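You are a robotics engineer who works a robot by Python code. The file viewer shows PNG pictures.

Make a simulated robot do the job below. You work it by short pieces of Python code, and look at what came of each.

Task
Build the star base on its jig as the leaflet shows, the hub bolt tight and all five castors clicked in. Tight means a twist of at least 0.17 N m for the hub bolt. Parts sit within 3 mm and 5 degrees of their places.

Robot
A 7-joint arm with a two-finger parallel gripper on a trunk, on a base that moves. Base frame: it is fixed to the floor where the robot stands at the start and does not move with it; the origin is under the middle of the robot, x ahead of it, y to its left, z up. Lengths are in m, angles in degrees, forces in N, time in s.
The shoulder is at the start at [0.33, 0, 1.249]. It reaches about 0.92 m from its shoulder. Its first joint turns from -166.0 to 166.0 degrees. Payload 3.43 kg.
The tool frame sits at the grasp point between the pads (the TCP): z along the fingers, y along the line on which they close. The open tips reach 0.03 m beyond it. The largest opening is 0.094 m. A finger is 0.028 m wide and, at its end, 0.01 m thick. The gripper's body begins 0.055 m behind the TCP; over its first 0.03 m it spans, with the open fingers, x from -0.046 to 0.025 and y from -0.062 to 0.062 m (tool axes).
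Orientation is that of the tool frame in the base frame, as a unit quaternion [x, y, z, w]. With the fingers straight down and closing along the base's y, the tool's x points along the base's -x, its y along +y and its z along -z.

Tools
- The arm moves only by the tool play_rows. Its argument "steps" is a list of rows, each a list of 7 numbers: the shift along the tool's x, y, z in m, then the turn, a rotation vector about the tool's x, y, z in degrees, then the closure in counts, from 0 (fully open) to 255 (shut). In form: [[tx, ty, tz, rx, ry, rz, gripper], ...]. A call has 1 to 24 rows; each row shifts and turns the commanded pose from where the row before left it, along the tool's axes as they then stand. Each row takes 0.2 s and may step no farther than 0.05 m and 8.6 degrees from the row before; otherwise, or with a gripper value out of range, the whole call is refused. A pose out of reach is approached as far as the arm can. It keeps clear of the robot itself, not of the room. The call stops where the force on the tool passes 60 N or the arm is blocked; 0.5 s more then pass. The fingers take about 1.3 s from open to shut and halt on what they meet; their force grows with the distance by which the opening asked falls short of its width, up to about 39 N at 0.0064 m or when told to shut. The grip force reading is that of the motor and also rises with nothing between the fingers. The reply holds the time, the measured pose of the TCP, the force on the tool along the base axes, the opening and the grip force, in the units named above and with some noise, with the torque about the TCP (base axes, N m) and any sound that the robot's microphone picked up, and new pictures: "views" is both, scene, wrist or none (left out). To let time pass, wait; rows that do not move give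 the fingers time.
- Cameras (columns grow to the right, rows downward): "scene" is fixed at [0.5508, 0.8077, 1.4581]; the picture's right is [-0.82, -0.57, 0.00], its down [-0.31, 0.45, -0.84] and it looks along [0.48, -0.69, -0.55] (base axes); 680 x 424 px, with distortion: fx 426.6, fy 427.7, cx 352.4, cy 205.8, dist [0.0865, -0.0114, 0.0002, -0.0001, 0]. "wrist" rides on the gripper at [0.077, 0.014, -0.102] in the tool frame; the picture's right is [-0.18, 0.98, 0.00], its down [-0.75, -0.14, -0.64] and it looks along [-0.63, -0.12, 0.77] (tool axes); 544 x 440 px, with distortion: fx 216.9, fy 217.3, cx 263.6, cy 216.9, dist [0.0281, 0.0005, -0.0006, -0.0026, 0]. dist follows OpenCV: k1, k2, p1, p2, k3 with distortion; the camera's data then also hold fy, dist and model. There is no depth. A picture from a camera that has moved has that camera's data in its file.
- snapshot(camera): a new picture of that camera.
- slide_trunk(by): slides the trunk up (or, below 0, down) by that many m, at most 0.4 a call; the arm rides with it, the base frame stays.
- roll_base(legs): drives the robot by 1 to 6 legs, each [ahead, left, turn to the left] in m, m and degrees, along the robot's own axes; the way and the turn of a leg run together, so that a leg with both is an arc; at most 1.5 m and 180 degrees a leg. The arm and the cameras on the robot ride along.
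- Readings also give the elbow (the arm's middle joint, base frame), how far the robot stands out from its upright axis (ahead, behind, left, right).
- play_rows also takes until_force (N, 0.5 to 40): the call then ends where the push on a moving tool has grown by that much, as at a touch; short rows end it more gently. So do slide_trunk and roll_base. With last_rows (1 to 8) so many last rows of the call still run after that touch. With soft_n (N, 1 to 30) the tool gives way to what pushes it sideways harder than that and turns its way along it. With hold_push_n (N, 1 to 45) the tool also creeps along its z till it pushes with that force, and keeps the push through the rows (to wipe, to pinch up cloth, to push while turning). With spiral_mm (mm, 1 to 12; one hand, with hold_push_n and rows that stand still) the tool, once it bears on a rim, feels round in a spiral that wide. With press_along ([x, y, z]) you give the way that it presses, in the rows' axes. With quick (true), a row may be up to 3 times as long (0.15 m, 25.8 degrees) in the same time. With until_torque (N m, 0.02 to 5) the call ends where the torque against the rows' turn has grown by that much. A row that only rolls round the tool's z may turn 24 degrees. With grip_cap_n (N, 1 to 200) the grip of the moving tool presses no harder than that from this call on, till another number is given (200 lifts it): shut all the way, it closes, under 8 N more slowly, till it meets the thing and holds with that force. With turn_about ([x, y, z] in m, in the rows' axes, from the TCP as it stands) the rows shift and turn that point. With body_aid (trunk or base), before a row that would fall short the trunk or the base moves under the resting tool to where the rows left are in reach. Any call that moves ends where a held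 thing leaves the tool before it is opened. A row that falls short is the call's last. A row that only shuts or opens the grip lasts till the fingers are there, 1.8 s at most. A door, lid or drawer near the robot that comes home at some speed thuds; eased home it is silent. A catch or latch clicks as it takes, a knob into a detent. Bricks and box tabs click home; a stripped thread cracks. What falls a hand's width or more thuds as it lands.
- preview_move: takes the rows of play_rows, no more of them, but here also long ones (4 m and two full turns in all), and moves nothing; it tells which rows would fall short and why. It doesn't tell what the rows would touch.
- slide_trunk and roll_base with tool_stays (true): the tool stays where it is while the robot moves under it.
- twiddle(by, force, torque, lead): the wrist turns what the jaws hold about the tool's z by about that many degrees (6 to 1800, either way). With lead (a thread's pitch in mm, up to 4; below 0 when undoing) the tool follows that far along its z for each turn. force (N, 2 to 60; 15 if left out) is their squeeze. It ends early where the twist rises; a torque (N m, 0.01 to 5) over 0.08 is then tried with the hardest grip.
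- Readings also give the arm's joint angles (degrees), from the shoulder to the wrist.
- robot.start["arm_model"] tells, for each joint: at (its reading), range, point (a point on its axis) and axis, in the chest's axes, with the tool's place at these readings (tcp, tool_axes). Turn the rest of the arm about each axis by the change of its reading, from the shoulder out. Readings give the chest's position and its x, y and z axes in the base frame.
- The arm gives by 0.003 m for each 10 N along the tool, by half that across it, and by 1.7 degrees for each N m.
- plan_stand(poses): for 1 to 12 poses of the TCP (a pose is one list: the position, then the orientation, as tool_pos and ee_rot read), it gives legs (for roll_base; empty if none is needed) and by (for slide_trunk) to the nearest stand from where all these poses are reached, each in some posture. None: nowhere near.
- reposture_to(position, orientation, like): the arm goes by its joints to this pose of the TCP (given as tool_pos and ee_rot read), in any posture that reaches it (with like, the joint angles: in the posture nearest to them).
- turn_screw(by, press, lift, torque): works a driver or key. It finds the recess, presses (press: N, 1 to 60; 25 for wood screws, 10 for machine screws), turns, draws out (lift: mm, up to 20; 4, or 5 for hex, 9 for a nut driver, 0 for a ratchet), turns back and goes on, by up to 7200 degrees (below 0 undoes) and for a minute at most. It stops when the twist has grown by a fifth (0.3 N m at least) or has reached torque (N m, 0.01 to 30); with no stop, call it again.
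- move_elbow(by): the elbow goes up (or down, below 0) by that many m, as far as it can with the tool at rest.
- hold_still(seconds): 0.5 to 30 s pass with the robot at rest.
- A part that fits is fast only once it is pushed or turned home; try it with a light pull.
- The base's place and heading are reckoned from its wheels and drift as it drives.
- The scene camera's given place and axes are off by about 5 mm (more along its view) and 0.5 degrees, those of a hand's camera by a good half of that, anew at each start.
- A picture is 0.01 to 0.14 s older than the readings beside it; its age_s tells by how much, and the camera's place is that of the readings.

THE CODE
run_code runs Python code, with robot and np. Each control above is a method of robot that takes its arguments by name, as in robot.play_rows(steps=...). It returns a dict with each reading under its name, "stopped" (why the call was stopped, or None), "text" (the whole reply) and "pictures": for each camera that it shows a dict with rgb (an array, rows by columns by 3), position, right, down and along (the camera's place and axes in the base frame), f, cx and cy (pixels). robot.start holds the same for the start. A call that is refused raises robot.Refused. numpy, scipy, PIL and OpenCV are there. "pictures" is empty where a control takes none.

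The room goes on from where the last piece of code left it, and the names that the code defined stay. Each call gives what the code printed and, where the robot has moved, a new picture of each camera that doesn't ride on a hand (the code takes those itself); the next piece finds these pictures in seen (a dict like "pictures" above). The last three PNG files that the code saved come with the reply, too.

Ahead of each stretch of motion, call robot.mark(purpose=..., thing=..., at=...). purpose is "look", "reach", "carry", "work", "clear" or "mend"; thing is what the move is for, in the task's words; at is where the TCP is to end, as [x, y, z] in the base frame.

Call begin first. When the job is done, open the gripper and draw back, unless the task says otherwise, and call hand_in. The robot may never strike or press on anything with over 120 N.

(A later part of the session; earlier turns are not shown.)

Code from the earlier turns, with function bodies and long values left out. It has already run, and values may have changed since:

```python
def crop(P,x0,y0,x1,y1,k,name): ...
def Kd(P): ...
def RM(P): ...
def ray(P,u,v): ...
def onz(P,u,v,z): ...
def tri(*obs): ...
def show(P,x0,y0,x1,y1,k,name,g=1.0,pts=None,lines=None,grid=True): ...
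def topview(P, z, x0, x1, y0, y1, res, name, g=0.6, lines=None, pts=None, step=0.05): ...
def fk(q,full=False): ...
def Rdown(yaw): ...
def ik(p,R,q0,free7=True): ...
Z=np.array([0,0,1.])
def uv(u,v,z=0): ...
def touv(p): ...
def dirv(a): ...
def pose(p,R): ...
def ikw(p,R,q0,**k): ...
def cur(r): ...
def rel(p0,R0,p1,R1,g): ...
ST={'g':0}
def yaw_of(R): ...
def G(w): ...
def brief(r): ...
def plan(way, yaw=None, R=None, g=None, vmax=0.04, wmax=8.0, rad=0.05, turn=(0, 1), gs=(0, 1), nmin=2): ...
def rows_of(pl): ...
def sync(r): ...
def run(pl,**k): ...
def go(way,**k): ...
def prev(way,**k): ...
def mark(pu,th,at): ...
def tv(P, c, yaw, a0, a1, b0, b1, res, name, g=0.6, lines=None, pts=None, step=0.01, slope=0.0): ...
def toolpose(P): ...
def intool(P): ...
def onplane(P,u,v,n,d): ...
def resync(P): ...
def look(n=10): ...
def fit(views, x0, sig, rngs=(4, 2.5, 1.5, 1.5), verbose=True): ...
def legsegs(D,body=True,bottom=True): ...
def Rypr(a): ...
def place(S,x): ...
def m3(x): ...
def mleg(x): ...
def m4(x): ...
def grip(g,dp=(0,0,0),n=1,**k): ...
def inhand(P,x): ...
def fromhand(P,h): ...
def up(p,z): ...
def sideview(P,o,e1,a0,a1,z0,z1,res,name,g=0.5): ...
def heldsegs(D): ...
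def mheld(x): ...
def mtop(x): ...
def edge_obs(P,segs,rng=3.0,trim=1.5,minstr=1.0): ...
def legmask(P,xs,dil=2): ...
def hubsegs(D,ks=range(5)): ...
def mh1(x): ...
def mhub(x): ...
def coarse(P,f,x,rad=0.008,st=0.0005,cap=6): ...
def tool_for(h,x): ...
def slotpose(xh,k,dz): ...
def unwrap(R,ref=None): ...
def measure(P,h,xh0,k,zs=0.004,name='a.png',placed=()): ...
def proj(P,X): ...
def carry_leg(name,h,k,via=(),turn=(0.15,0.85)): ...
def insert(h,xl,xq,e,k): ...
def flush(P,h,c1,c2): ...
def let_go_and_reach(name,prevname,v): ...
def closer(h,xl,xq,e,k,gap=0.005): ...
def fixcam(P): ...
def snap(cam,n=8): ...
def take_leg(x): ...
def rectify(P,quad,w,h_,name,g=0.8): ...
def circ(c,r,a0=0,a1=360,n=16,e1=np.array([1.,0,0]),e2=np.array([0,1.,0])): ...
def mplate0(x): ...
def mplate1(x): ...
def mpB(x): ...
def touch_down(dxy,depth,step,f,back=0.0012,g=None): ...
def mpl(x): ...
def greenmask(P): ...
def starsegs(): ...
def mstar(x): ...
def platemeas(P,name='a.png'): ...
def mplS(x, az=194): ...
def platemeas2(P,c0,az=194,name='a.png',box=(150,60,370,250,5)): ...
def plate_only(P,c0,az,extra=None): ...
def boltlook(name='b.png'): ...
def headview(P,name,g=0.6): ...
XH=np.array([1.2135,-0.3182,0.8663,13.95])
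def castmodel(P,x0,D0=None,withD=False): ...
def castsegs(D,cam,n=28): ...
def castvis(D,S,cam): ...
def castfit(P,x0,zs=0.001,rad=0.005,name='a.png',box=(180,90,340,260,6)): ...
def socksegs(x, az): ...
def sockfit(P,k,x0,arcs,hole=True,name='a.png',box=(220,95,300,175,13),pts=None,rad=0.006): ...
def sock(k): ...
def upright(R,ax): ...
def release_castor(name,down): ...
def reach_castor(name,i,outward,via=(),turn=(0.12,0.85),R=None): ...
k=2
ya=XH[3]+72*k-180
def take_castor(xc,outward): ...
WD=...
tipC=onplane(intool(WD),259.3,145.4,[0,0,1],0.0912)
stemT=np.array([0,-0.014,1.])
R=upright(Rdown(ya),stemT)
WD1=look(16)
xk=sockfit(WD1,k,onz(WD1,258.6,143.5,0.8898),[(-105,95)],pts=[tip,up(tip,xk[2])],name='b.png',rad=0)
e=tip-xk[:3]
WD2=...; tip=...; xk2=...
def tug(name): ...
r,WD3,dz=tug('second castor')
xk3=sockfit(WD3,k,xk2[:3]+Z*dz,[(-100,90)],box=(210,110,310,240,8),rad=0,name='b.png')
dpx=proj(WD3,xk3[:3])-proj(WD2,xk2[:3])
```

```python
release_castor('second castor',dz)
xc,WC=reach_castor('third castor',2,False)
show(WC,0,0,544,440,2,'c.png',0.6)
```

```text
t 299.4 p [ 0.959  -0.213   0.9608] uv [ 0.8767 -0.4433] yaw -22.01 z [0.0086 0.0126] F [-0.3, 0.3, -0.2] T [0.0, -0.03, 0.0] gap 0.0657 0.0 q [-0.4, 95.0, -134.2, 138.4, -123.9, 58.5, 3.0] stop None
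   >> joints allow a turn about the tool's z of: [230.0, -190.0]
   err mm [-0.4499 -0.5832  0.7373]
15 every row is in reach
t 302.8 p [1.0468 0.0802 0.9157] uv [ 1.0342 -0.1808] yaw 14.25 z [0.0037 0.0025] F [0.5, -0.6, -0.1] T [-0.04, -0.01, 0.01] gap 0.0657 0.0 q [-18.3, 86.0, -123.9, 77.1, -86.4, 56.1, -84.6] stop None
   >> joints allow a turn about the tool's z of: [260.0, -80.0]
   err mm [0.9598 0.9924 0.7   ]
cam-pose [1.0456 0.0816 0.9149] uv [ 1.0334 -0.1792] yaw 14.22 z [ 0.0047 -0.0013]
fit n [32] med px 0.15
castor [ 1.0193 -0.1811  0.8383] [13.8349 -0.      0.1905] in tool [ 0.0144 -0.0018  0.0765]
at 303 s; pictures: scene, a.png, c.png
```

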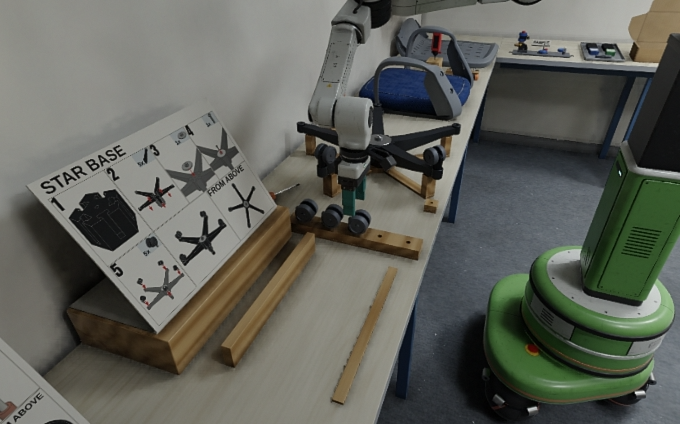

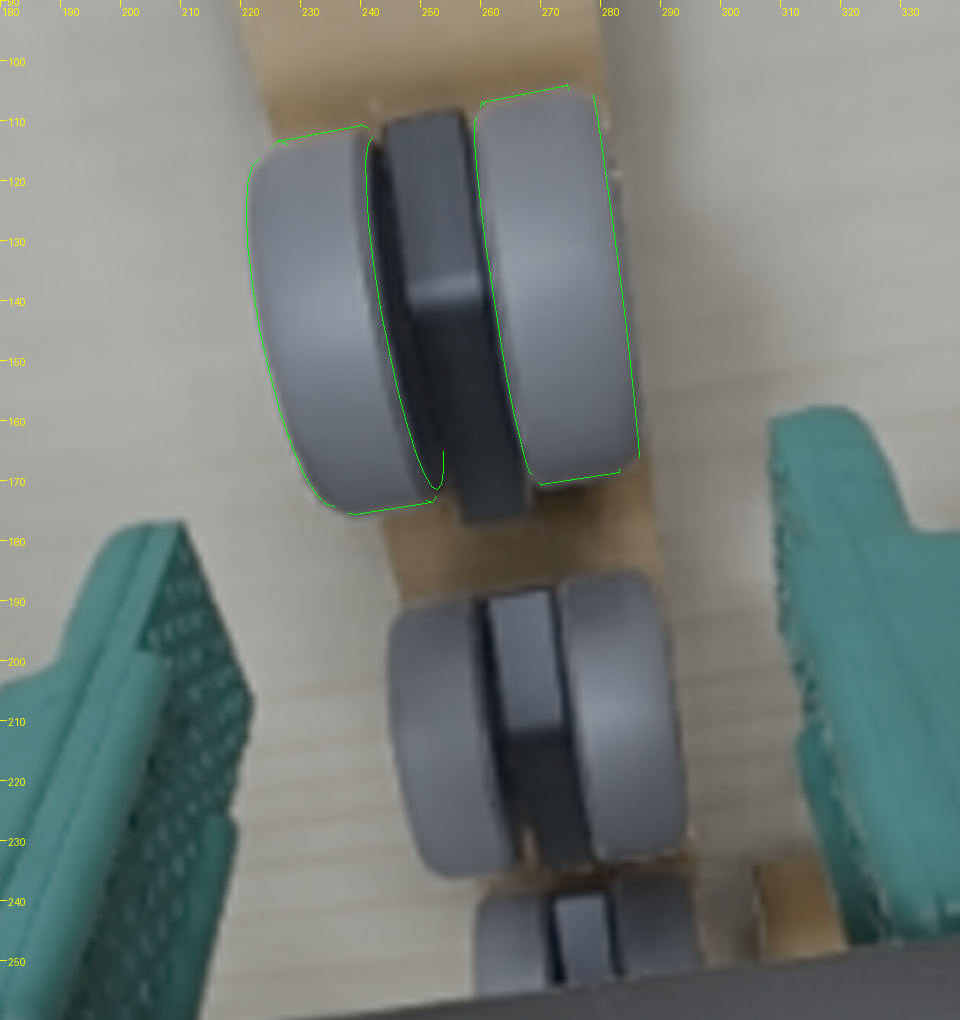

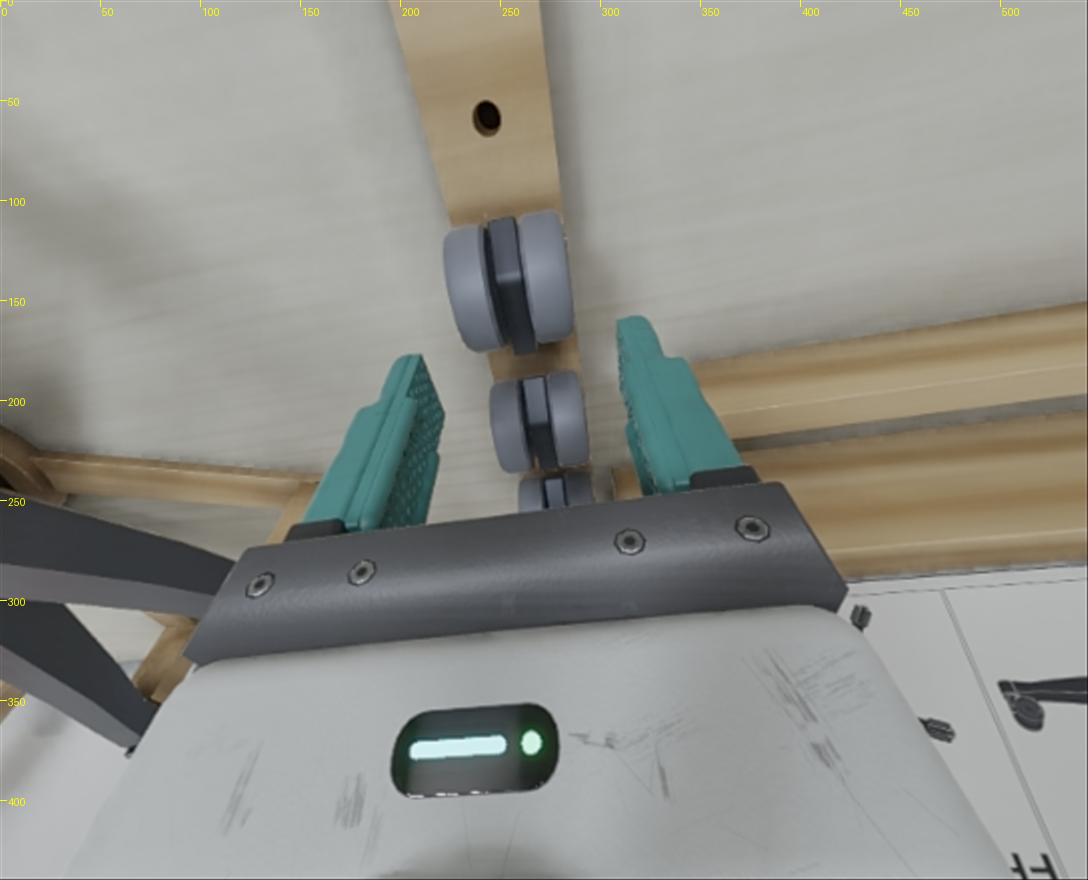

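```python
def holefit(P,u):
    f=lambda x:circ(x[:3],x[3],n=12);x0=np.r_[uv(u,-0.1805,0.807),0.0055]
    return fit([(P,f)],coarse(P,f,x0,rad=0.006,cap=30),[.002,.002,1e-6,.0005],rngs=(2,1.5))
print(touv(holefit(WC,0.965)[:3]))
k=-2;ya=XH[3]+72*k;R=Rdown(ya);tg=sock(k)+Z*0.02-R@np.array([-0.005,0,0.091])
st=up(tg-0.115*dirv(ya),1.01)
way=[up(ST['p'],1.01),uv(1.02,-0.5,1.01),st]
if prev(way+[tg,tg-Z*0.045],yaw=ya,turn=(0.12,0.75)):
    hc_,WC2=take_castor(xc,False)
    hl=holefit(WC2,0.965);print(touv(hl[:3]),hl[3])
    tipA=ST['R'].T@(hl[:3]+0.074*dirv(13.95)-Z*0.0195-ST['p']);tipB=hc_[0]+ST['R'].T@(0.0183*dirv(14)-Z*0.052);print(tipA,tipB)
    stemT=ST['R'].T@(-Z);print(stemT)
    mark('carry','third castor',tg-Z*0.04)
    r=go([up(ST['p'],1.01),uv(1.02,-0.5,1.01),st],yaw=ya,vmax=0.03,rad=0.05,turn=(0.12,1))
    WD=look(16);show(WD,130,80,400,280,4,'a.png',0.55,lines=circ(sock(k),0.015))
```

```text
fit n [5] med px 0.02
[ 0.9663 -0.1809  0.807 ]
24 every row is in reach
t 303.9 p [1.0455 0.0765 0.8771] uv [ 1.032  -0.1841] yaw 14.02 z [-0.0042  0.0015] F [0.1, 0.3, 0.0] T [0.03, 0.01, -0.02] gap 0.0657 0.1 q [-19.0, 81.9, -125.3, 73.4, -87.7, 53.7, -85.7] stop None
   >> joints allow a turn about the tool's z of: [260.0, -80.0]
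   err mm [ 0.2966 -2.4081  0.8355]
t 305.1 p [1.0453 0.0766 0.8776] uv [ 1.0318 -0.184 ] yaw 14.02 z [-0.004  -0.0005] F [0.2, 0.6, 1.8] T [-0.01, -0.01, 0.02] gap 0.0455 38.6 q [-19.1, 81.9, -125.3, 73.4, -87.7, 53.8, -85.7] stop None
   >> mean force: [-0.06, -0.26, 0.61]
   >> joints allow a turn about the tool's z of: [260.0, -80.0]
   err mm [ 0.0966 -2.3081  1.3355]
cam-pose [1.0439 0.078  0.8785] uv [ 1.0308 -0.1823] yaw 13.95 z [-0.0027 -0.0008]
fit n [29] med px 0.18
castor [ 1.0192 -0.182   0.8386] [13.8065  0.      0.3804] in tool [0.0115 0.0001 0.0399]
fit n [11] med px 0.02
[ 0.966  -0.1809  0.807 ] 0.005686284412865802
[-0.0095  0.001   0.091 ] [-0.007   0.0002  0.0919]
[-0.0028  0.0001  1.    ]
t 310.3 p [ 1.1118 -0.4435  1.0052] uv [ 0.9678 -0.7044] yaw -129.95 z [-0.0025  0.0054] F [1.1, -0.9, -1.1] T [0.0, -0.01, -0.01] gap 0.0455 38.6 q [74.1, 105.0, -129.2, 134.1, -107.4, 51.4, 24.6] stop None
   >> joints allow a turn about the tool's z of: [180.0, -210.0]
   err mm [-0.034  -4.3537 -4.8   ]
cam-pose [ 1.1127 -0.4408  1.0051] uv [ 0.9694 -0.7019] yaw -130.03 z [-0.003   0.0076]
at 310 s; pictures: scene, b.png, a.png
```

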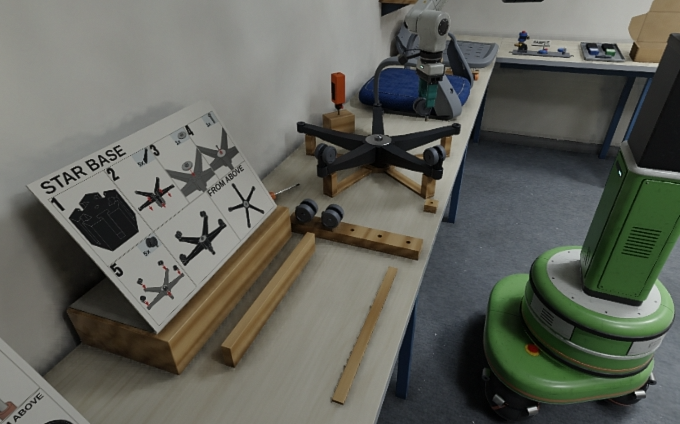

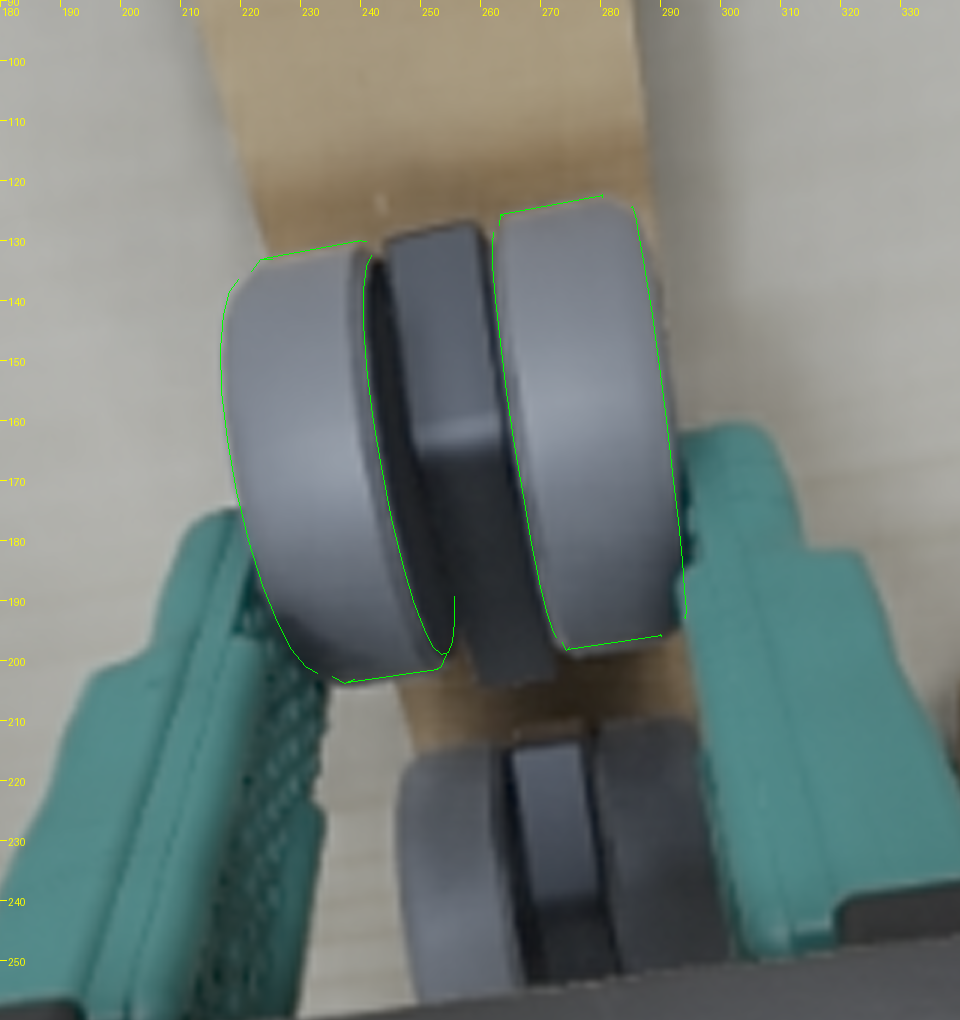

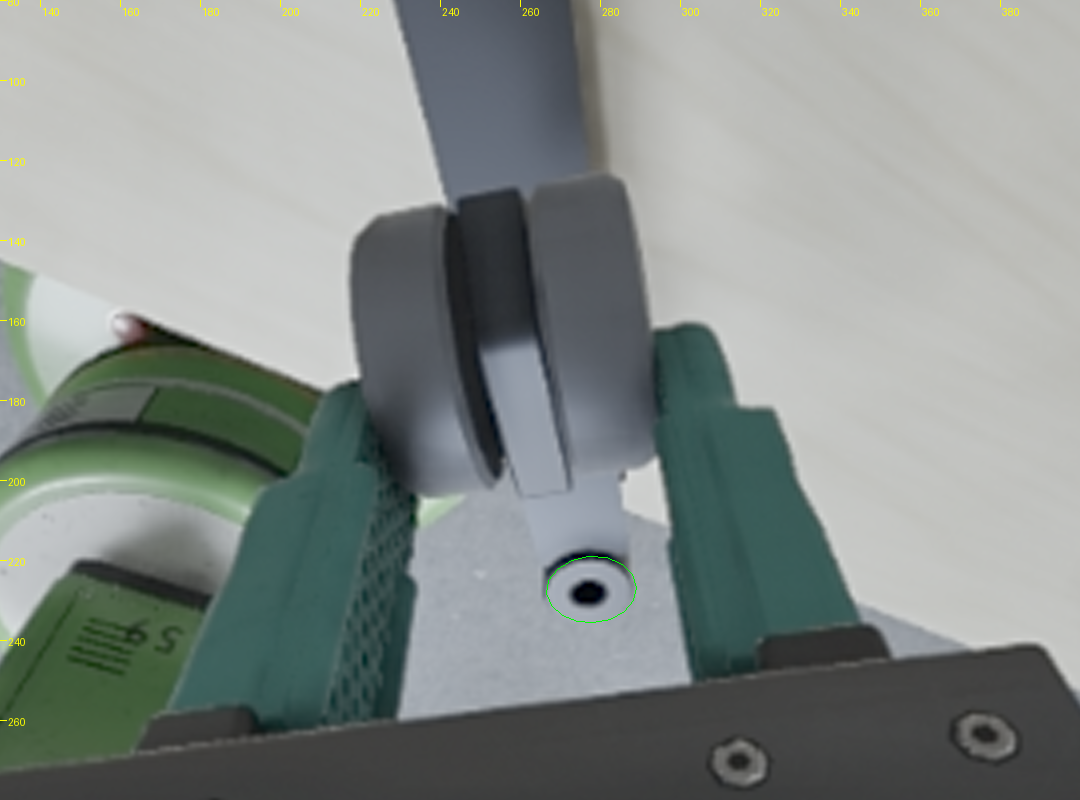

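```python
def blob(P,u,v,rad=4):
    a=P['rgb'].mean(2)
    for _ in range(3):
        yy,xx=np.mgrid[int(round(v))-rad:int(round(v))+rad+1,int(round(u))-rad:int(round(u))+rad+1];w=a[yy,xx];m=(xx-u)**2+(yy-v)**2<=rad**2
        bg=np.percentile(w[m],65);w=np.clip(bg-0.2*(bg-w[m].min())-w,0,None)*m;u,v=(w*xx).sum()/w.sum(),(w*yy).sum()/w.sum()
    return u,v
S=snap('scene',16)
hs=[touv(onz(S,*blob(S,*proj(S,uv(u_,-0.181,0.812))[0]),0.8125)) for u_ in(0.8926,0.967,1.041)];print(hs)
px=blob(WD,277.2,228,7);xk=onz(WD,*px,0.8893);print(px,xk,sock(k))
tipC=np.array([-0.0094,0.0003,0.0915])
R=Rdown(ya);SD0=S
r=go([up(xk,0.8898+0.008)-R@tipC],yaw=ya,vmax=0.022)
WD1=look(16);tip=ST['p']+ST['R']@tipC;print((tip-xk)*1000)
SD1=snap('scene',24);show(SD1,435,85,480,145,17,'b.png',0.6,pts=[tip,xk])
show(WD1,100,0,420,260,3.4,'a.png',0.55,lines=circ(xk,0.015))
```

```text
[array([ 0.8931, -0.1803,  0.8125]), array([ 0.9654, -0.1798,  0.8125]), array([ 1.0393, -0.1802,  0.8125])]
(np.float64(277.0645290589985), np.float64(228.2404920528551)) [ 1.0328 -0.5312  0.8893] [ 1.0346 -0.531   0.8898]
t 312.3 p [ 1.0383 -0.5246  0.9915] uv [ 0.8766 -0.7648] yaw -129.95 z [-0.0018 -0.0008] F [0.5, -0.4, -0.3] T [-0.05, -0.01, 0.01] gap 0.0455 38.4 q [98.0, 103.1, -132.9, 138.8, -116.2, 52.7, 8.8] stop None
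   >> joints allow a turn about the tool's z of: [210.0, -200.0]
   err mm [-0.269  -0.7919  2.2   ]
cam-pose [ 1.0372 -0.5236  0.9915] uv [ 0.8757 -0.7636] yaw -129.99 z [-0.0016 -0.0004]
[-1.5384  0.1508 10.7322]
at 312 s; pictures: scene, b.png, a.png
```

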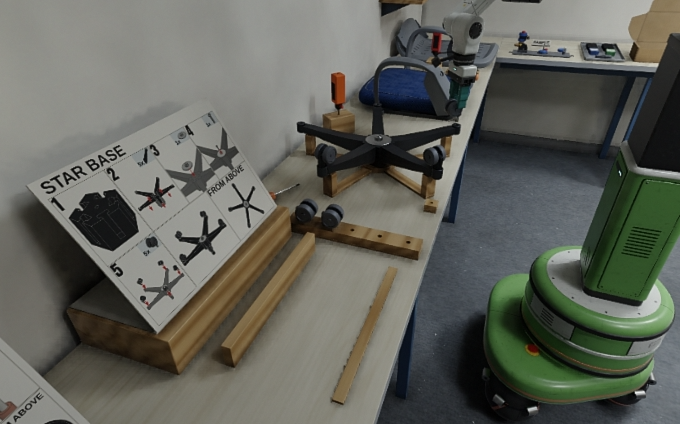

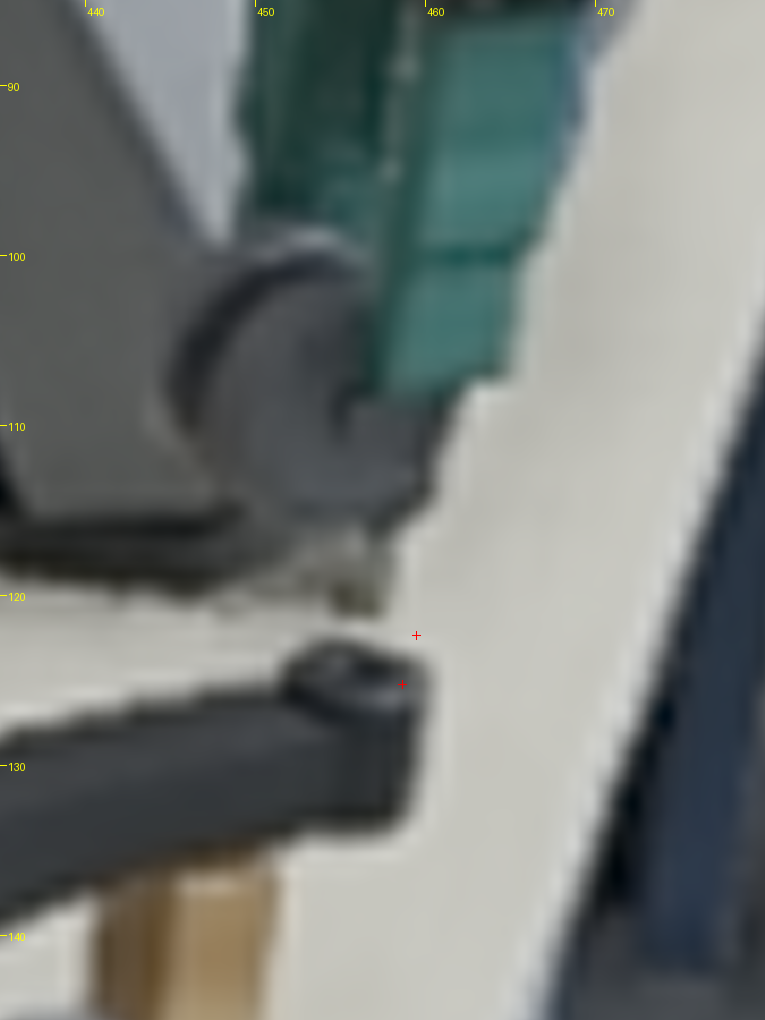

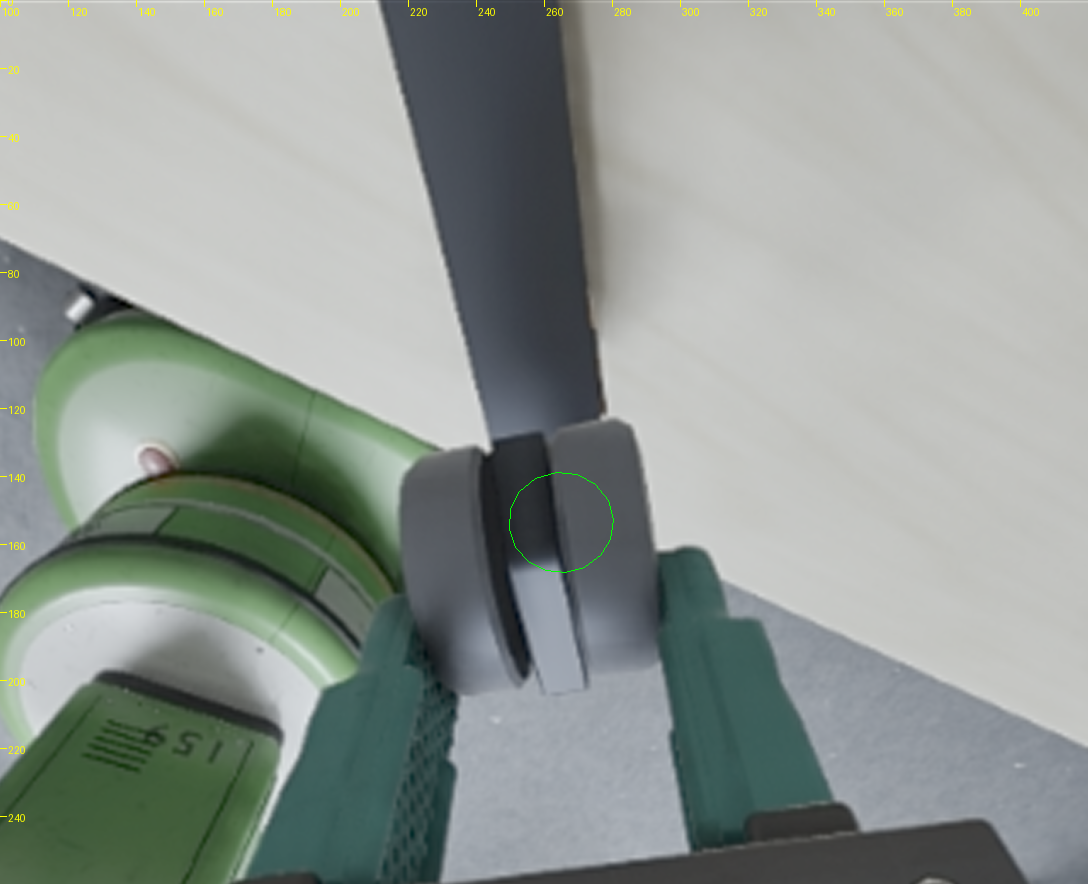

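```python
def legline(P,k,c,r0=-0.10,r1=-0.035):
    # the leg's two top edges short of the socket c; gives the side offset of their middle line at the socket
    az=XH[3]+72*k
    def f(x):
        zf=lambda a:-0.0052+0.085*a
        return place(np.array([[(r0,x[0]+s*x[1],zf(r0)),(r1,x[0]+s*x[2],zf(r1))] for s in(1,-1)]),np.r_[c[:2],0.8898,az,0,0])
    x=fit([(P,f)],[0,0.017,0.0145],[.003,.002,.002],rngs=(4,3,2,1.5));print('leg line mm',x*1000);return x[0],f(x)
o0,L0=legline(WD,k,xk,-0.2,-0.14)
o1,L1=legline(WD1,k,xk)
show(WD1,180,0,320,140,7,'a.png',0.55,lines=L1)
lat=dirv(ya+90);rad_=dirv(ya);e=tip-xk-lat*o1;print('radial,lateral',e@rad_*1000,e@lat*1000)
J=np.array([(proj(SD1,xk+d*0.001)-proj(SD1,xk))[0] for d in(rad_,lat,Z)]);print(J)
print('radial by scene',((456.0-455.9)-J[1,0]*(e@lat*1000)-J[2,0]*12)/J[0,0])
```

```text
fit n [18] med px 0.08
leg line mm [-2.5954 17.6372 15.787 ]
fit n [27] med px 0.05
leg line mm [ 0.2884 17.9089 16.3496]
radial,lateral 0.8744258193229173 -1.5631164069938182
[[ 0.2699 -0.0326]
 [-0.1373 -0.1099]
 [ 0.0421 -0.2789]]
radial by scene -2.2960443849659566
at 312 s; pictures: a.png
```

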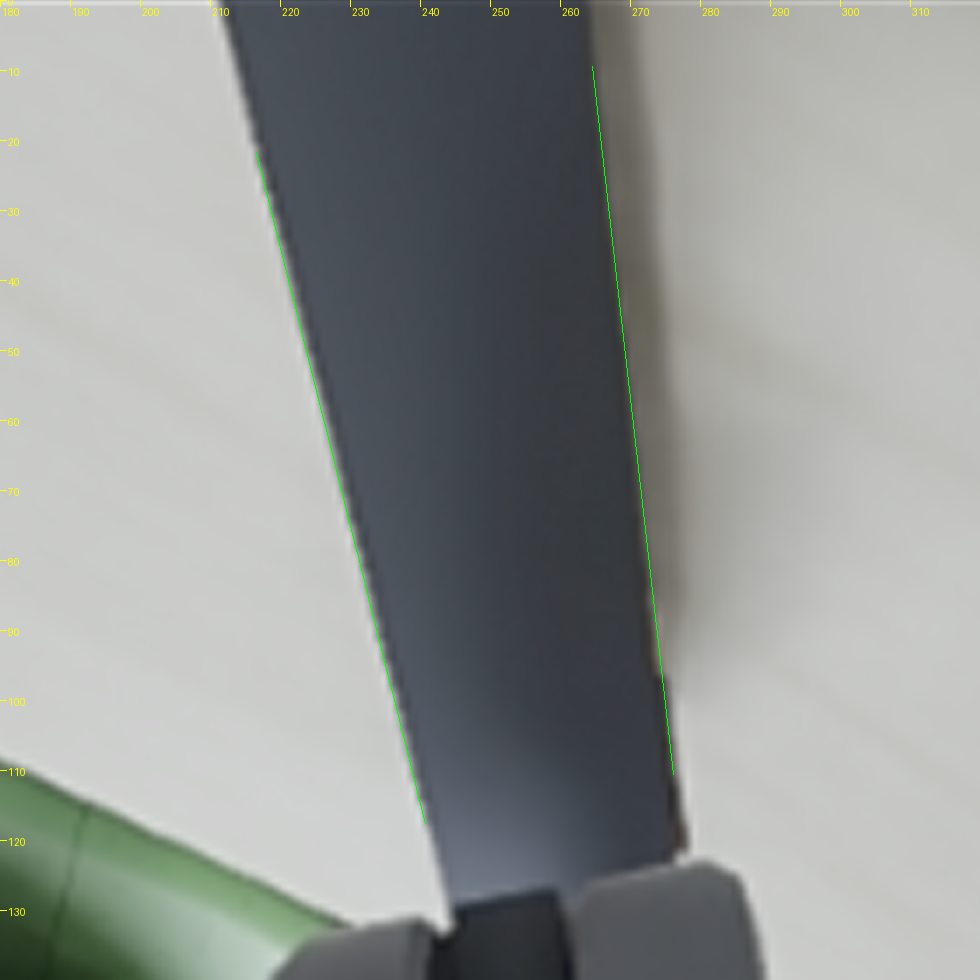

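```python
lin=lambda P:((P['rgb']/255)**2.2).mean(2)
A0,A1=lin(SD0),lin(SD1)
for v in range(115,123):
    rat=np.clip(1-A1[v,451:462]/A0[v,451:462],0,1);print(v,rat.round(2),(rat*np.arange(451,462)).sum()/max(rat.sum(),1e-6))
for v in range(121,131): print(v,(A0[v,449:463]/A0[v,463]).round(2))
def tedge(P,v0,v1):
    f=lambda x:np.array([[uv(x[0],v0,0.7775),uv(x[1],v1,0.7775)]]);return fit([(greenmask(P),f)],[0.8385,0.8385],[.003,.003],rngs=(4,3,2))
print(tedge(WD,-0.64,-0.70),tedge(WD1,-0.64,-0.70),tedge(WD1,-0.88,-1.0))
show(SD1,446,110,466,132,45,'a.png',0.7)
```

```text
115 [0.   0.28 0.89 0.87 0.83 0.84 0.87 0.94 0.91 0.66 0.13] 456.3353617352944
116 [0.   0.   0.68 0.68 0.62 0.59 0.94 0.91 0.47 0.   0.  ] 456.03586402216393
117 [0.09 0.02 0.3  0.39 0.28 0.34 0.87 0.66 0.   0.   0.  ] 455.906387403078
118 [0.11 0.16 0.05 0.24 0.45 0.61 0.82 0.68 0.   0.   0.  ] 455.9777621772246
119 [0.   0.06 0.27 0.12 0.57 0.74 0.8  0.56 0.   0.   0.  ] 456.0171317000452
120 [0.01 0.06 0.22 0.43 0.92 0.9  0.86 0.4  0.   0.   0.  ] 455.72386398307265
121 [0.   0.   0.08 0.27 0.85 0.86 0.83 0.13 0.   0.   0.  ] 455.82688938408813
122 [0.   0.   0.01 0.05 0.2  0.   0.   0.   0.   0.   0.  ] 454.6806847749277
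121 [0.33 0.45 0.44 0.46 0.43 0.49 0.6  0.63 0.68 0.73 0.85 0.92 0.97 1.01]
122 [0.68 0.67 0.64 0.62 0.56 0.56 0.65 0.69 0.71 0.76 0.91 0.95 0.99 1.  ]
123 [0.72 0.68 0.68 0.6  0.22 0.06 0.06 0.06 0.13 0.31 0.78 0.98 1.04 1.01]
124 [0.85 0.78 0.59 0.09 0.04 0.04 0.05 0.01 0.   0.02 0.1  0.4  0.96 1.01]
125 [0.36 0.26 0.16 0.01 0.02 0.03 0.02 0.01 0.01 0.03 0.07 0.2  0.86 1.02]
126 [0.03 0.03 0.02 0.   0.   0.01 0.01 0.03 0.06 0.11 0.07 0.21 0.93 1.04]
127 [0.03 0.03 0.03 0.02 0.01 0.   0.   0.   0.01 0.02 0.01 0.21 0.98 1.04]
128 [0.04 0.04 0.03 0.03 0.03 0.02 0.01 0.   0.01 0.01 0.02 0.35 1.07 1.02]
129 [0.04 0.03 0.02 0.02 0.01 0.01 0.01 0.01 0.01 0.01 0.02 0.43 1.09 1.02]
130 [0.01 0.01 0.01 0.01 0.01 0.01 0.01 0.01 0.01 0.01 0.03 0.49 1.09 1.03]
numpy/_core/fromnumeric.py:3860: RuntimeWarning: Mean of empty slice.
  return _methods._mean(a, axis=axis, dtype=dtype,
numpy/_core/_methods.py:144: RuntimeWarning: invalid value encountered in scalar divide
  ret = ret.dtype.type(ret / rcount)
fit n [0] med px nan
fit n [6] med px 0.02
fit n [8] med px 0.01
[0.8385 0.8385] [0.8374 0.8375] [0.8328 0.832 ]
at 312 s; pictures: a.png
```

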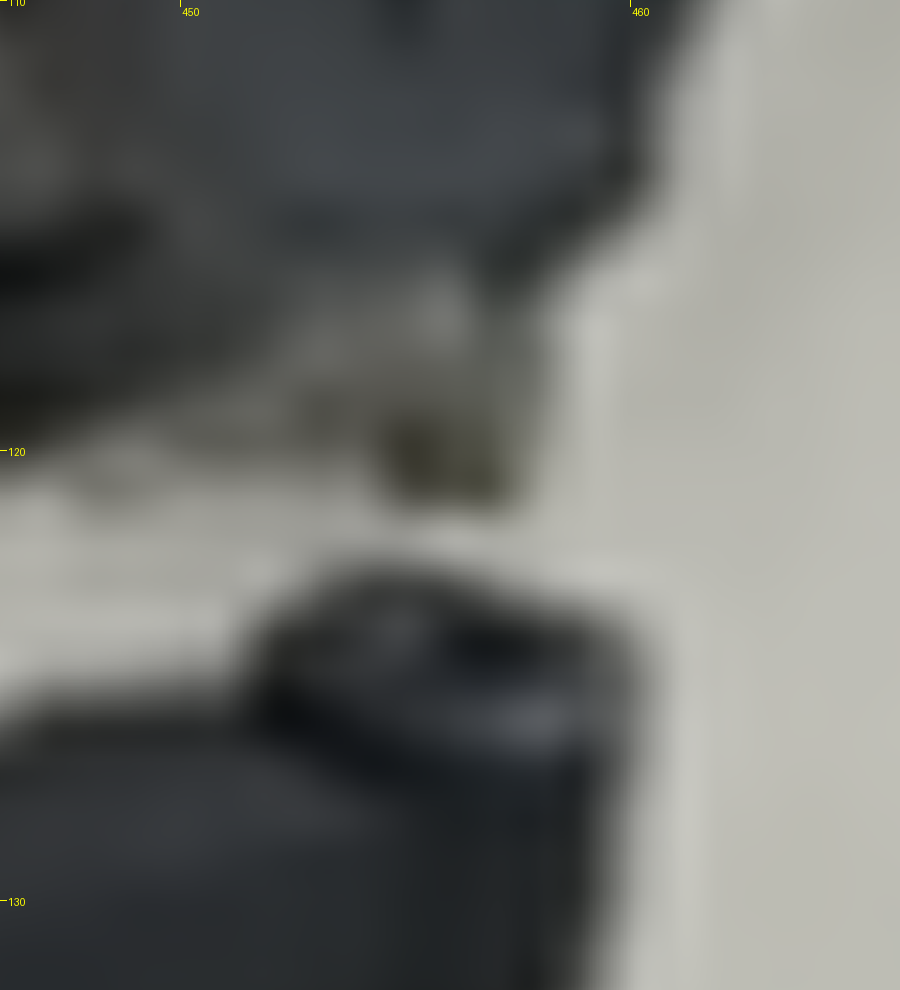

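```python
z0=tip[2]-0.8898
r=touch_down(rad_*0.0017+lat*0.0015,z0+0.026,0.002,8,back=0)
WD2=look(12);tip2=ST['p']+ST['R']@tipC;print('tip off mm',(tip2-up(xk,0.8898))*1000)
show(WD2,180,90,340,230,6,'a.png',0.55)
S=snap('scene',16);show(S,435,95,480,145,18,'b.png',0.6)
```

```text
t 316.6 p [ 1.0373 -0.53    0.9603] uv [ 0.8743 -0.7698] yaw -129.95 z [0.0018 0.0008] F [-3.2, -2.5, -0.5] T [0.06, 0.05, 0.08] gap 0.0455 38.6 q [97.6, 98.8, -136.1, 135.5, -120.1, 52.4, 8.5] stop stopped in row 19: the force on the tool changed by as much as was asked; the commanded pose now lies on the row's line, as far along as the tool got
   >> joints allow a turn about the tool's z of: [220.0, -200.0]
   >> heard: snap
   >> stopped in row 19: the force on the tool changed by as much as was asked; the commanded pose now lies on the row's line, as far along as the tool got
cam-pose [ 1.0367 -0.5274  0.9592] uv [ 0.8744 -0.7671] yaw -129.96 z [-0.0012  0.0039]
tip off mm [ -1.9221  -3.2363 -22.1474]
at 317 s; pictures: scene, a.png, b.png
```

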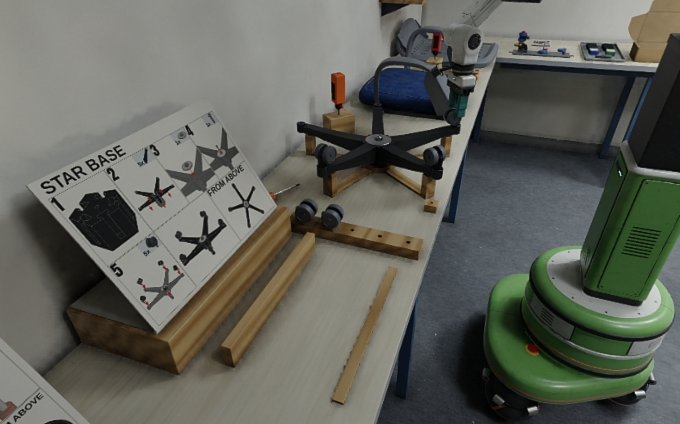

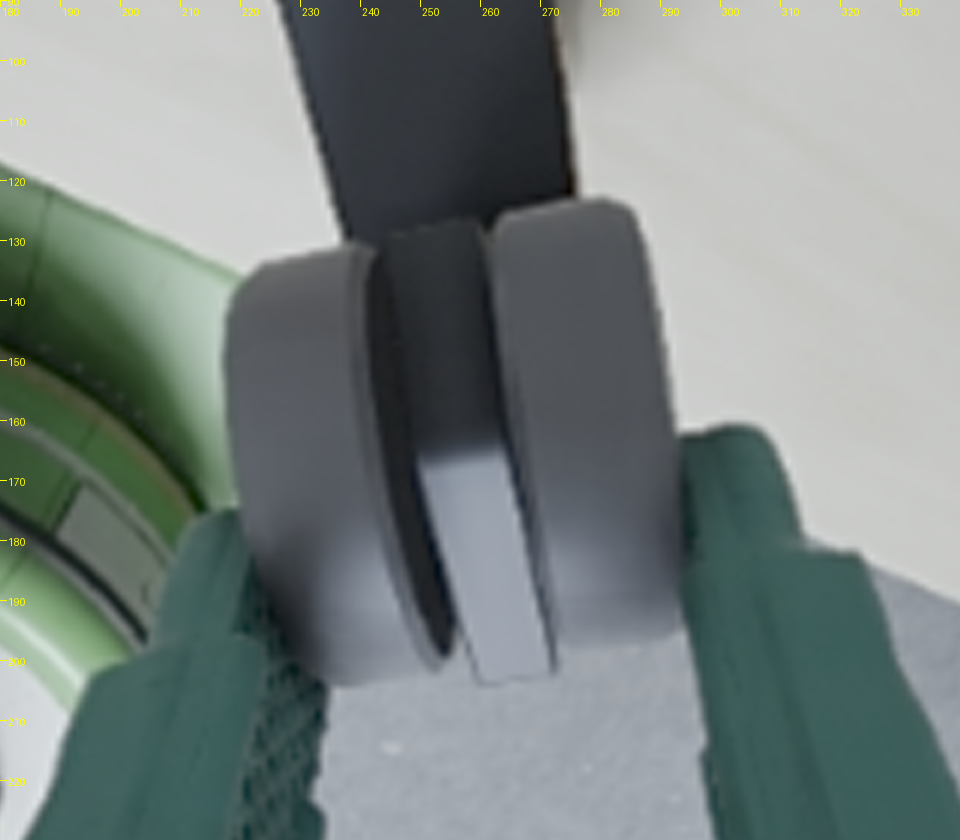

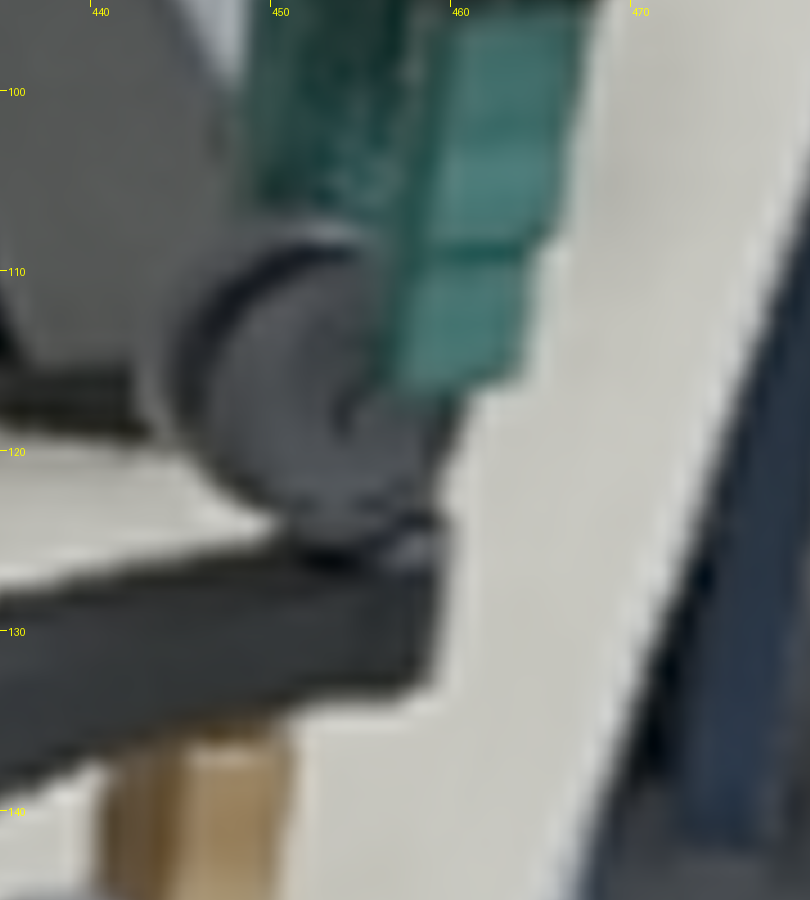

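```python
CAL=dict(WD=WD,WD1=WD1,WD2=WD2,WC2=WC2,xk=xk.copy(),tipC=tipC.copy(),tipA=tipA,tipB=tipB,tip2=tip2,hc=hc_)
Sa=S
r,WD3,dz=tug('third castor')
S=snap('scene',16);show(S,435,95,480,145,18,'b.png',0.6)
print((lin(Sa)[129:137,455:458].mean(1)).round(2),(lin(S)[129:137,455:458].mean(1)).round(2))
```

```text
t 318.5 p [ 1.0374 -0.5289  0.9618] uv [ 0.8746 -0.7687] yaw -129.95 z [0. 0.] F [-3.4, -2.1, -0.7] T [0.11, -0.03, 0.07] gap 0.0455 38.7 q [97.7, 99.1, -135.9, 135.7, -119.8, 52.5, 8.5] stop stopped in row 6: the force on the tool changed by as much as was asked; the commanded pose now lies on the row's line, as far along as the tool got
   >> joints allow a turn about the tool's z of: [220.0, -200.0]
   >> stopped in row 6: the force on the tool changed by as much as was asked; the commanded pose now lies on the row's line, as far along as the tool got
cam-pose [ 1.0373 -0.5263  0.9629] uv [ 0.8751 -0.7662] yaw -129.94 z [-0.0029  0.0029]
rose mm 3.8
[0.   0.   0.   0.   0.   0.07 0.41 0.39] [0.   0.   0.   0.   0.01 0.23 0.41 0.39]
at 318 s; pictures: scene, b.png
```

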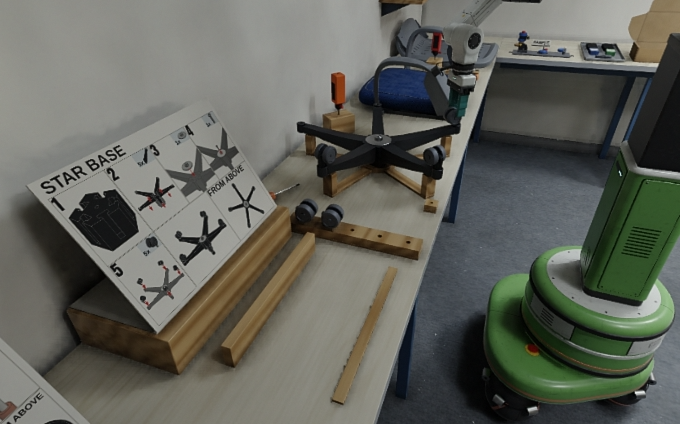

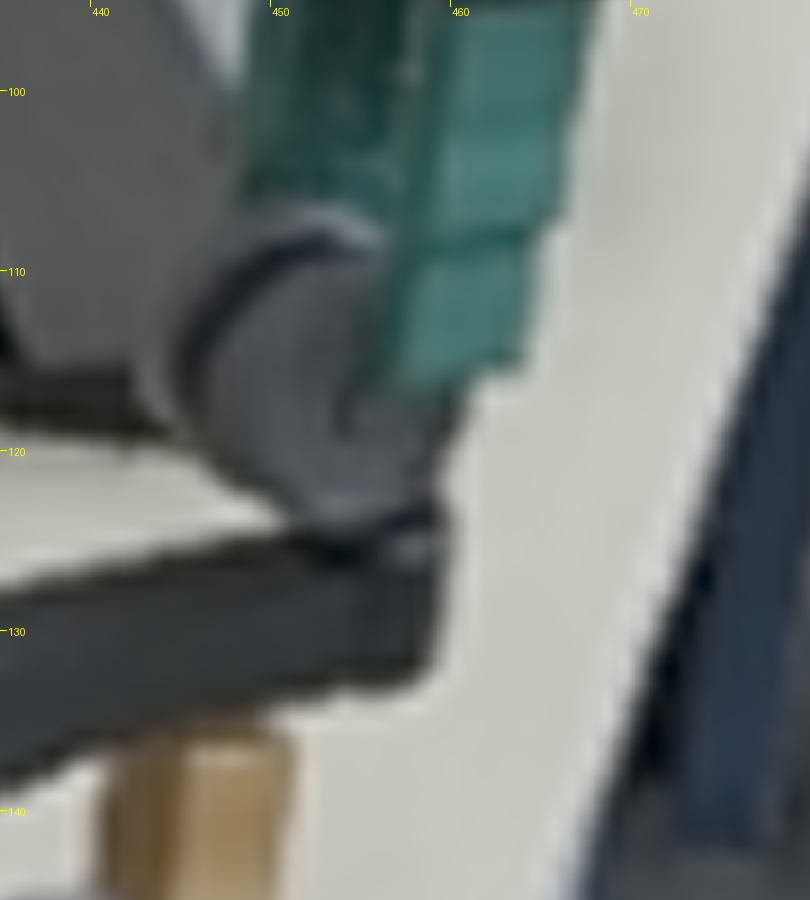

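```python
release_castor('third castor',0.002)
xc,WC=reach_castor('fourth castor',3,False,via=[uv(1.0,-0.68,1.02)],turn=(0.07,0.88))
```

```text
t 319.5 p [ 1.0371 -0.528   0.9613] uv [ 0.8746 -0.7678] yaw -129.84 z [ 0.0025 -0.0054] F [0.1, 0.5, 0.0] T [0.01, -0.02, 0.0] gap 0.0657 0.1 q [97.5, 98.7, -135.8, 135.9, -120.7, 53.1, 9.3] stop None
   >> joints allow a turn about the tool's z of: [220.0, -190.0]
   err mm [-0.1846 -1.6747  0.3693]
24 every row is in reach
t 324.9 p [1.1206 0.0967 0.9103] uv [ 1.1098 -0.1831] yaw 13.90 z [ 0.0052 -0.0094] F [0.0, 0.2, 0.3] T [-0.02, 0.01, 0.02] gap 0.0657 0.1 q [-13.6, 77.7, -112.0, 64.1, -92.4, 65.6, -99.0] stop None
   >> joints allow a turn about the tool's z of: [270.0, -70.0]
   err mm [ 3.0526 -0.7855 -4.7   ]
cam-pose [1.119  0.0976 0.9102] uv [ 1.1084 -0.1818] yaw 13.84 z [ 0.0069 -0.0114]
fit n [36] med px 0.20
castor [ 1.0934 -0.183   0.8381] [13.4623 -0.      0.1898] in tool [ 0.0153 -0.0003  0.072 ]
at 325 s; pictures: scene, a.png
```

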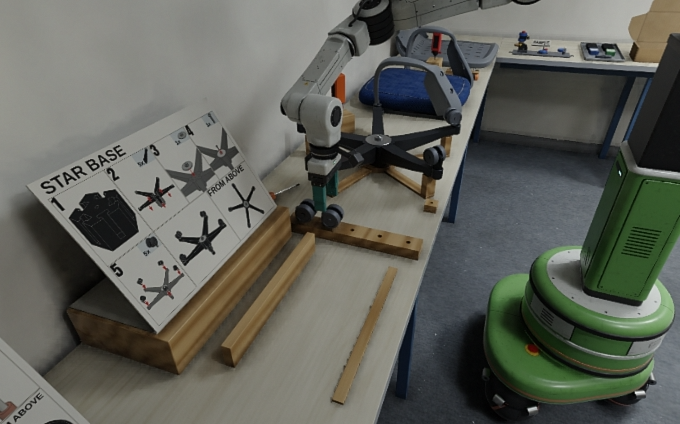

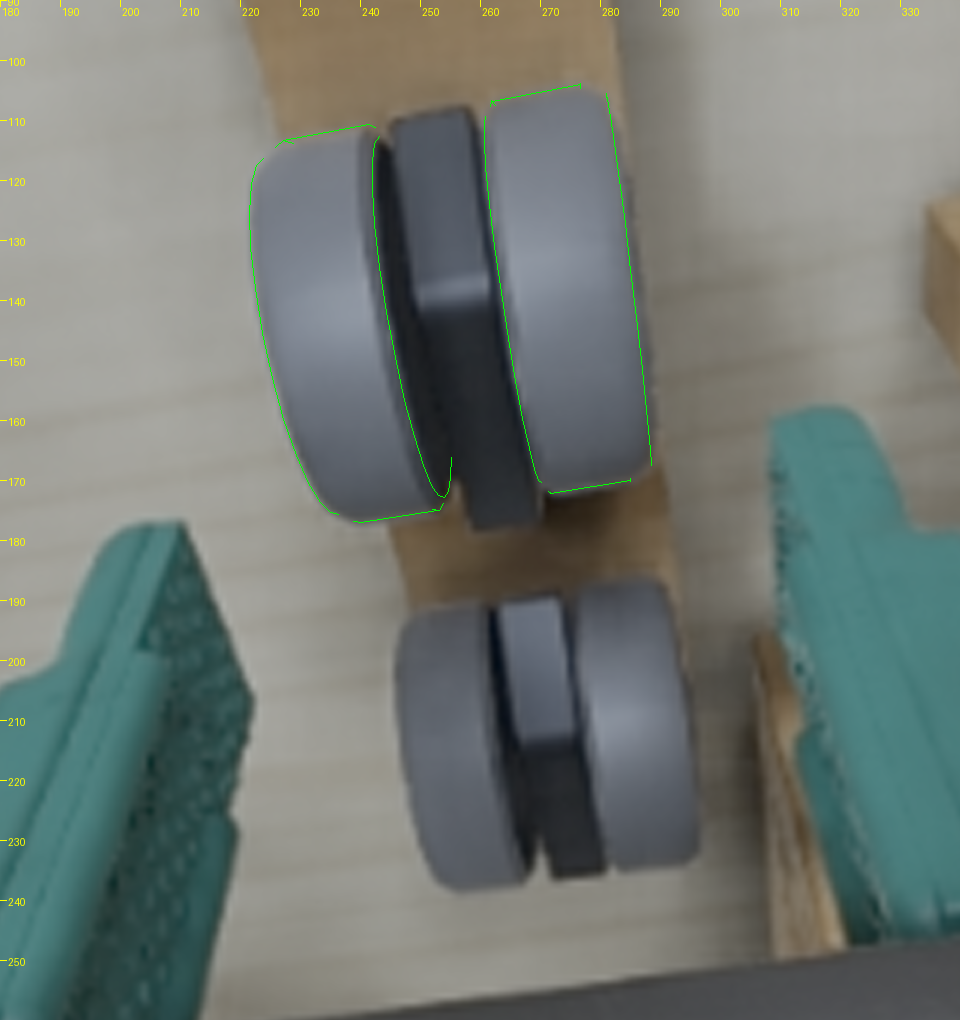

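```python
k=-1;ya=XH[3]+72*k;R=Rdown(ya);tg=sock(k)+Z*0.02-R@np.array([-0.007,0,0.091])
st=up(tg-0.115*dirv(ya),1.008)
way=[up(ST['p'],1.02),uv(1.07,-0.42,1.02),st]
if prev(way+[tg,tg-Z*0.045],yaw=ya,turn=(0.15,0.75)):
    hc_,WC2=take_castor(xc,False)
    hl=holefit(WC2,1.04);print(touv(hl[:3]),hl[3])
    tipA=ST['R'].T@(hl[:3]+0.074*dirv(13.95)-Z*0.0195-ST['p']);tipB=hc_[0]+ST['R'].T@(0.0183*dirv(14)-Z*0.052);print(tipA,tipB)
    stemT=ST['R'].T@(-Z);print(stemT)
    mark('carry','fourth castor',tg-Z*0.04)
    r=go([up(ST['p'],1.02),uv(1.07,-0.42,1.02),st],yaw=ya,vmax=0.034,rad=0.05,turn=(0.15,1))
    WD=look(16);show(WD,130,80,400,280,4,'a.png',0.55,lines=circ(sock(k),0.015))
```

```text
23 every row is in reach
t 326.0 p [1.1181 0.0951 0.8769] uv [ 1.1069 -0.184 ] yaw 14.48 z [-0.0003  0.002 ] F [0.2, 0.1, -0.4] T [0.0, -0.01, 0.0] gap 0.0657 0.1 q [-14.4, 74.3, -112.8, 60.8, -93.4, 62.6, -101.1] stop None
   >> joints allow a turn about the tool's z of: [270.0, -70.0]
   err mm [ 0.6969 -0.334   0.7562]
t 327.3 p [1.1182 0.0949 0.8771] uv [ 1.107  -0.1842] yaw 14.14 z [-0.006  -0.0007] F [-0.2, 1.0, 0.7] T [0.02, 0.08, 0.02] gap 0.0457 38.7 q [-14.3, 74.3, -112.8, 60.8, -93.2, 62.7, -100.9] stop None
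   >> mean force: [-0.3, 0.09, 0.59]
   >> joints allow a turn about the tool's z of: [270.0, -70.0]
   err mm [ 0.7969 -0.534   0.9562]
cam-pose [1.1169 0.0958 0.8774] uv [ 1.106  -0.1831] yaw 13.86 z [-0.0044  0.0002]
fit n [29] med px 0.16
castor [ 1.0938 -0.1827  0.8381] [13.9973  0.      0.2737] in tool [0.012  0.0003 0.0393]
fit n [11] med px 0.02
[ 1.0401 -0.1821  0.807 ] 0.005660890439588232
[-0.0085  0.0005  0.0898] [-0.0065  0.0002  0.0912]
[-0.0042 -0.0013  1.    ]
t 332.3 p [ 1.2991 -0.4521  1.0059] uv [ 1.1472 -0.759 ] yaw -57.64 z [-0.0025  0.0037] F [0.4, -0.3, -0.5] T [0.02, 0.03, -0.02] gap 0.0457 38.6 q [67.4, 97.1, -119.9, 100.1, -87.5, 59.4, -78.2] stop None
   >> joints allow a turn about the tool's z of: [260.0, -90.0]
   err mm [ 3.0481 -1.5324 -2.1   ]
cam-pose [ 1.2989 -0.4512  1.0076] uv [ 1.1472 -0.7581] yaw -57.69 z [-0.0033  0.0006]
at 332 s; pictures: scene, b.png, a.png
```

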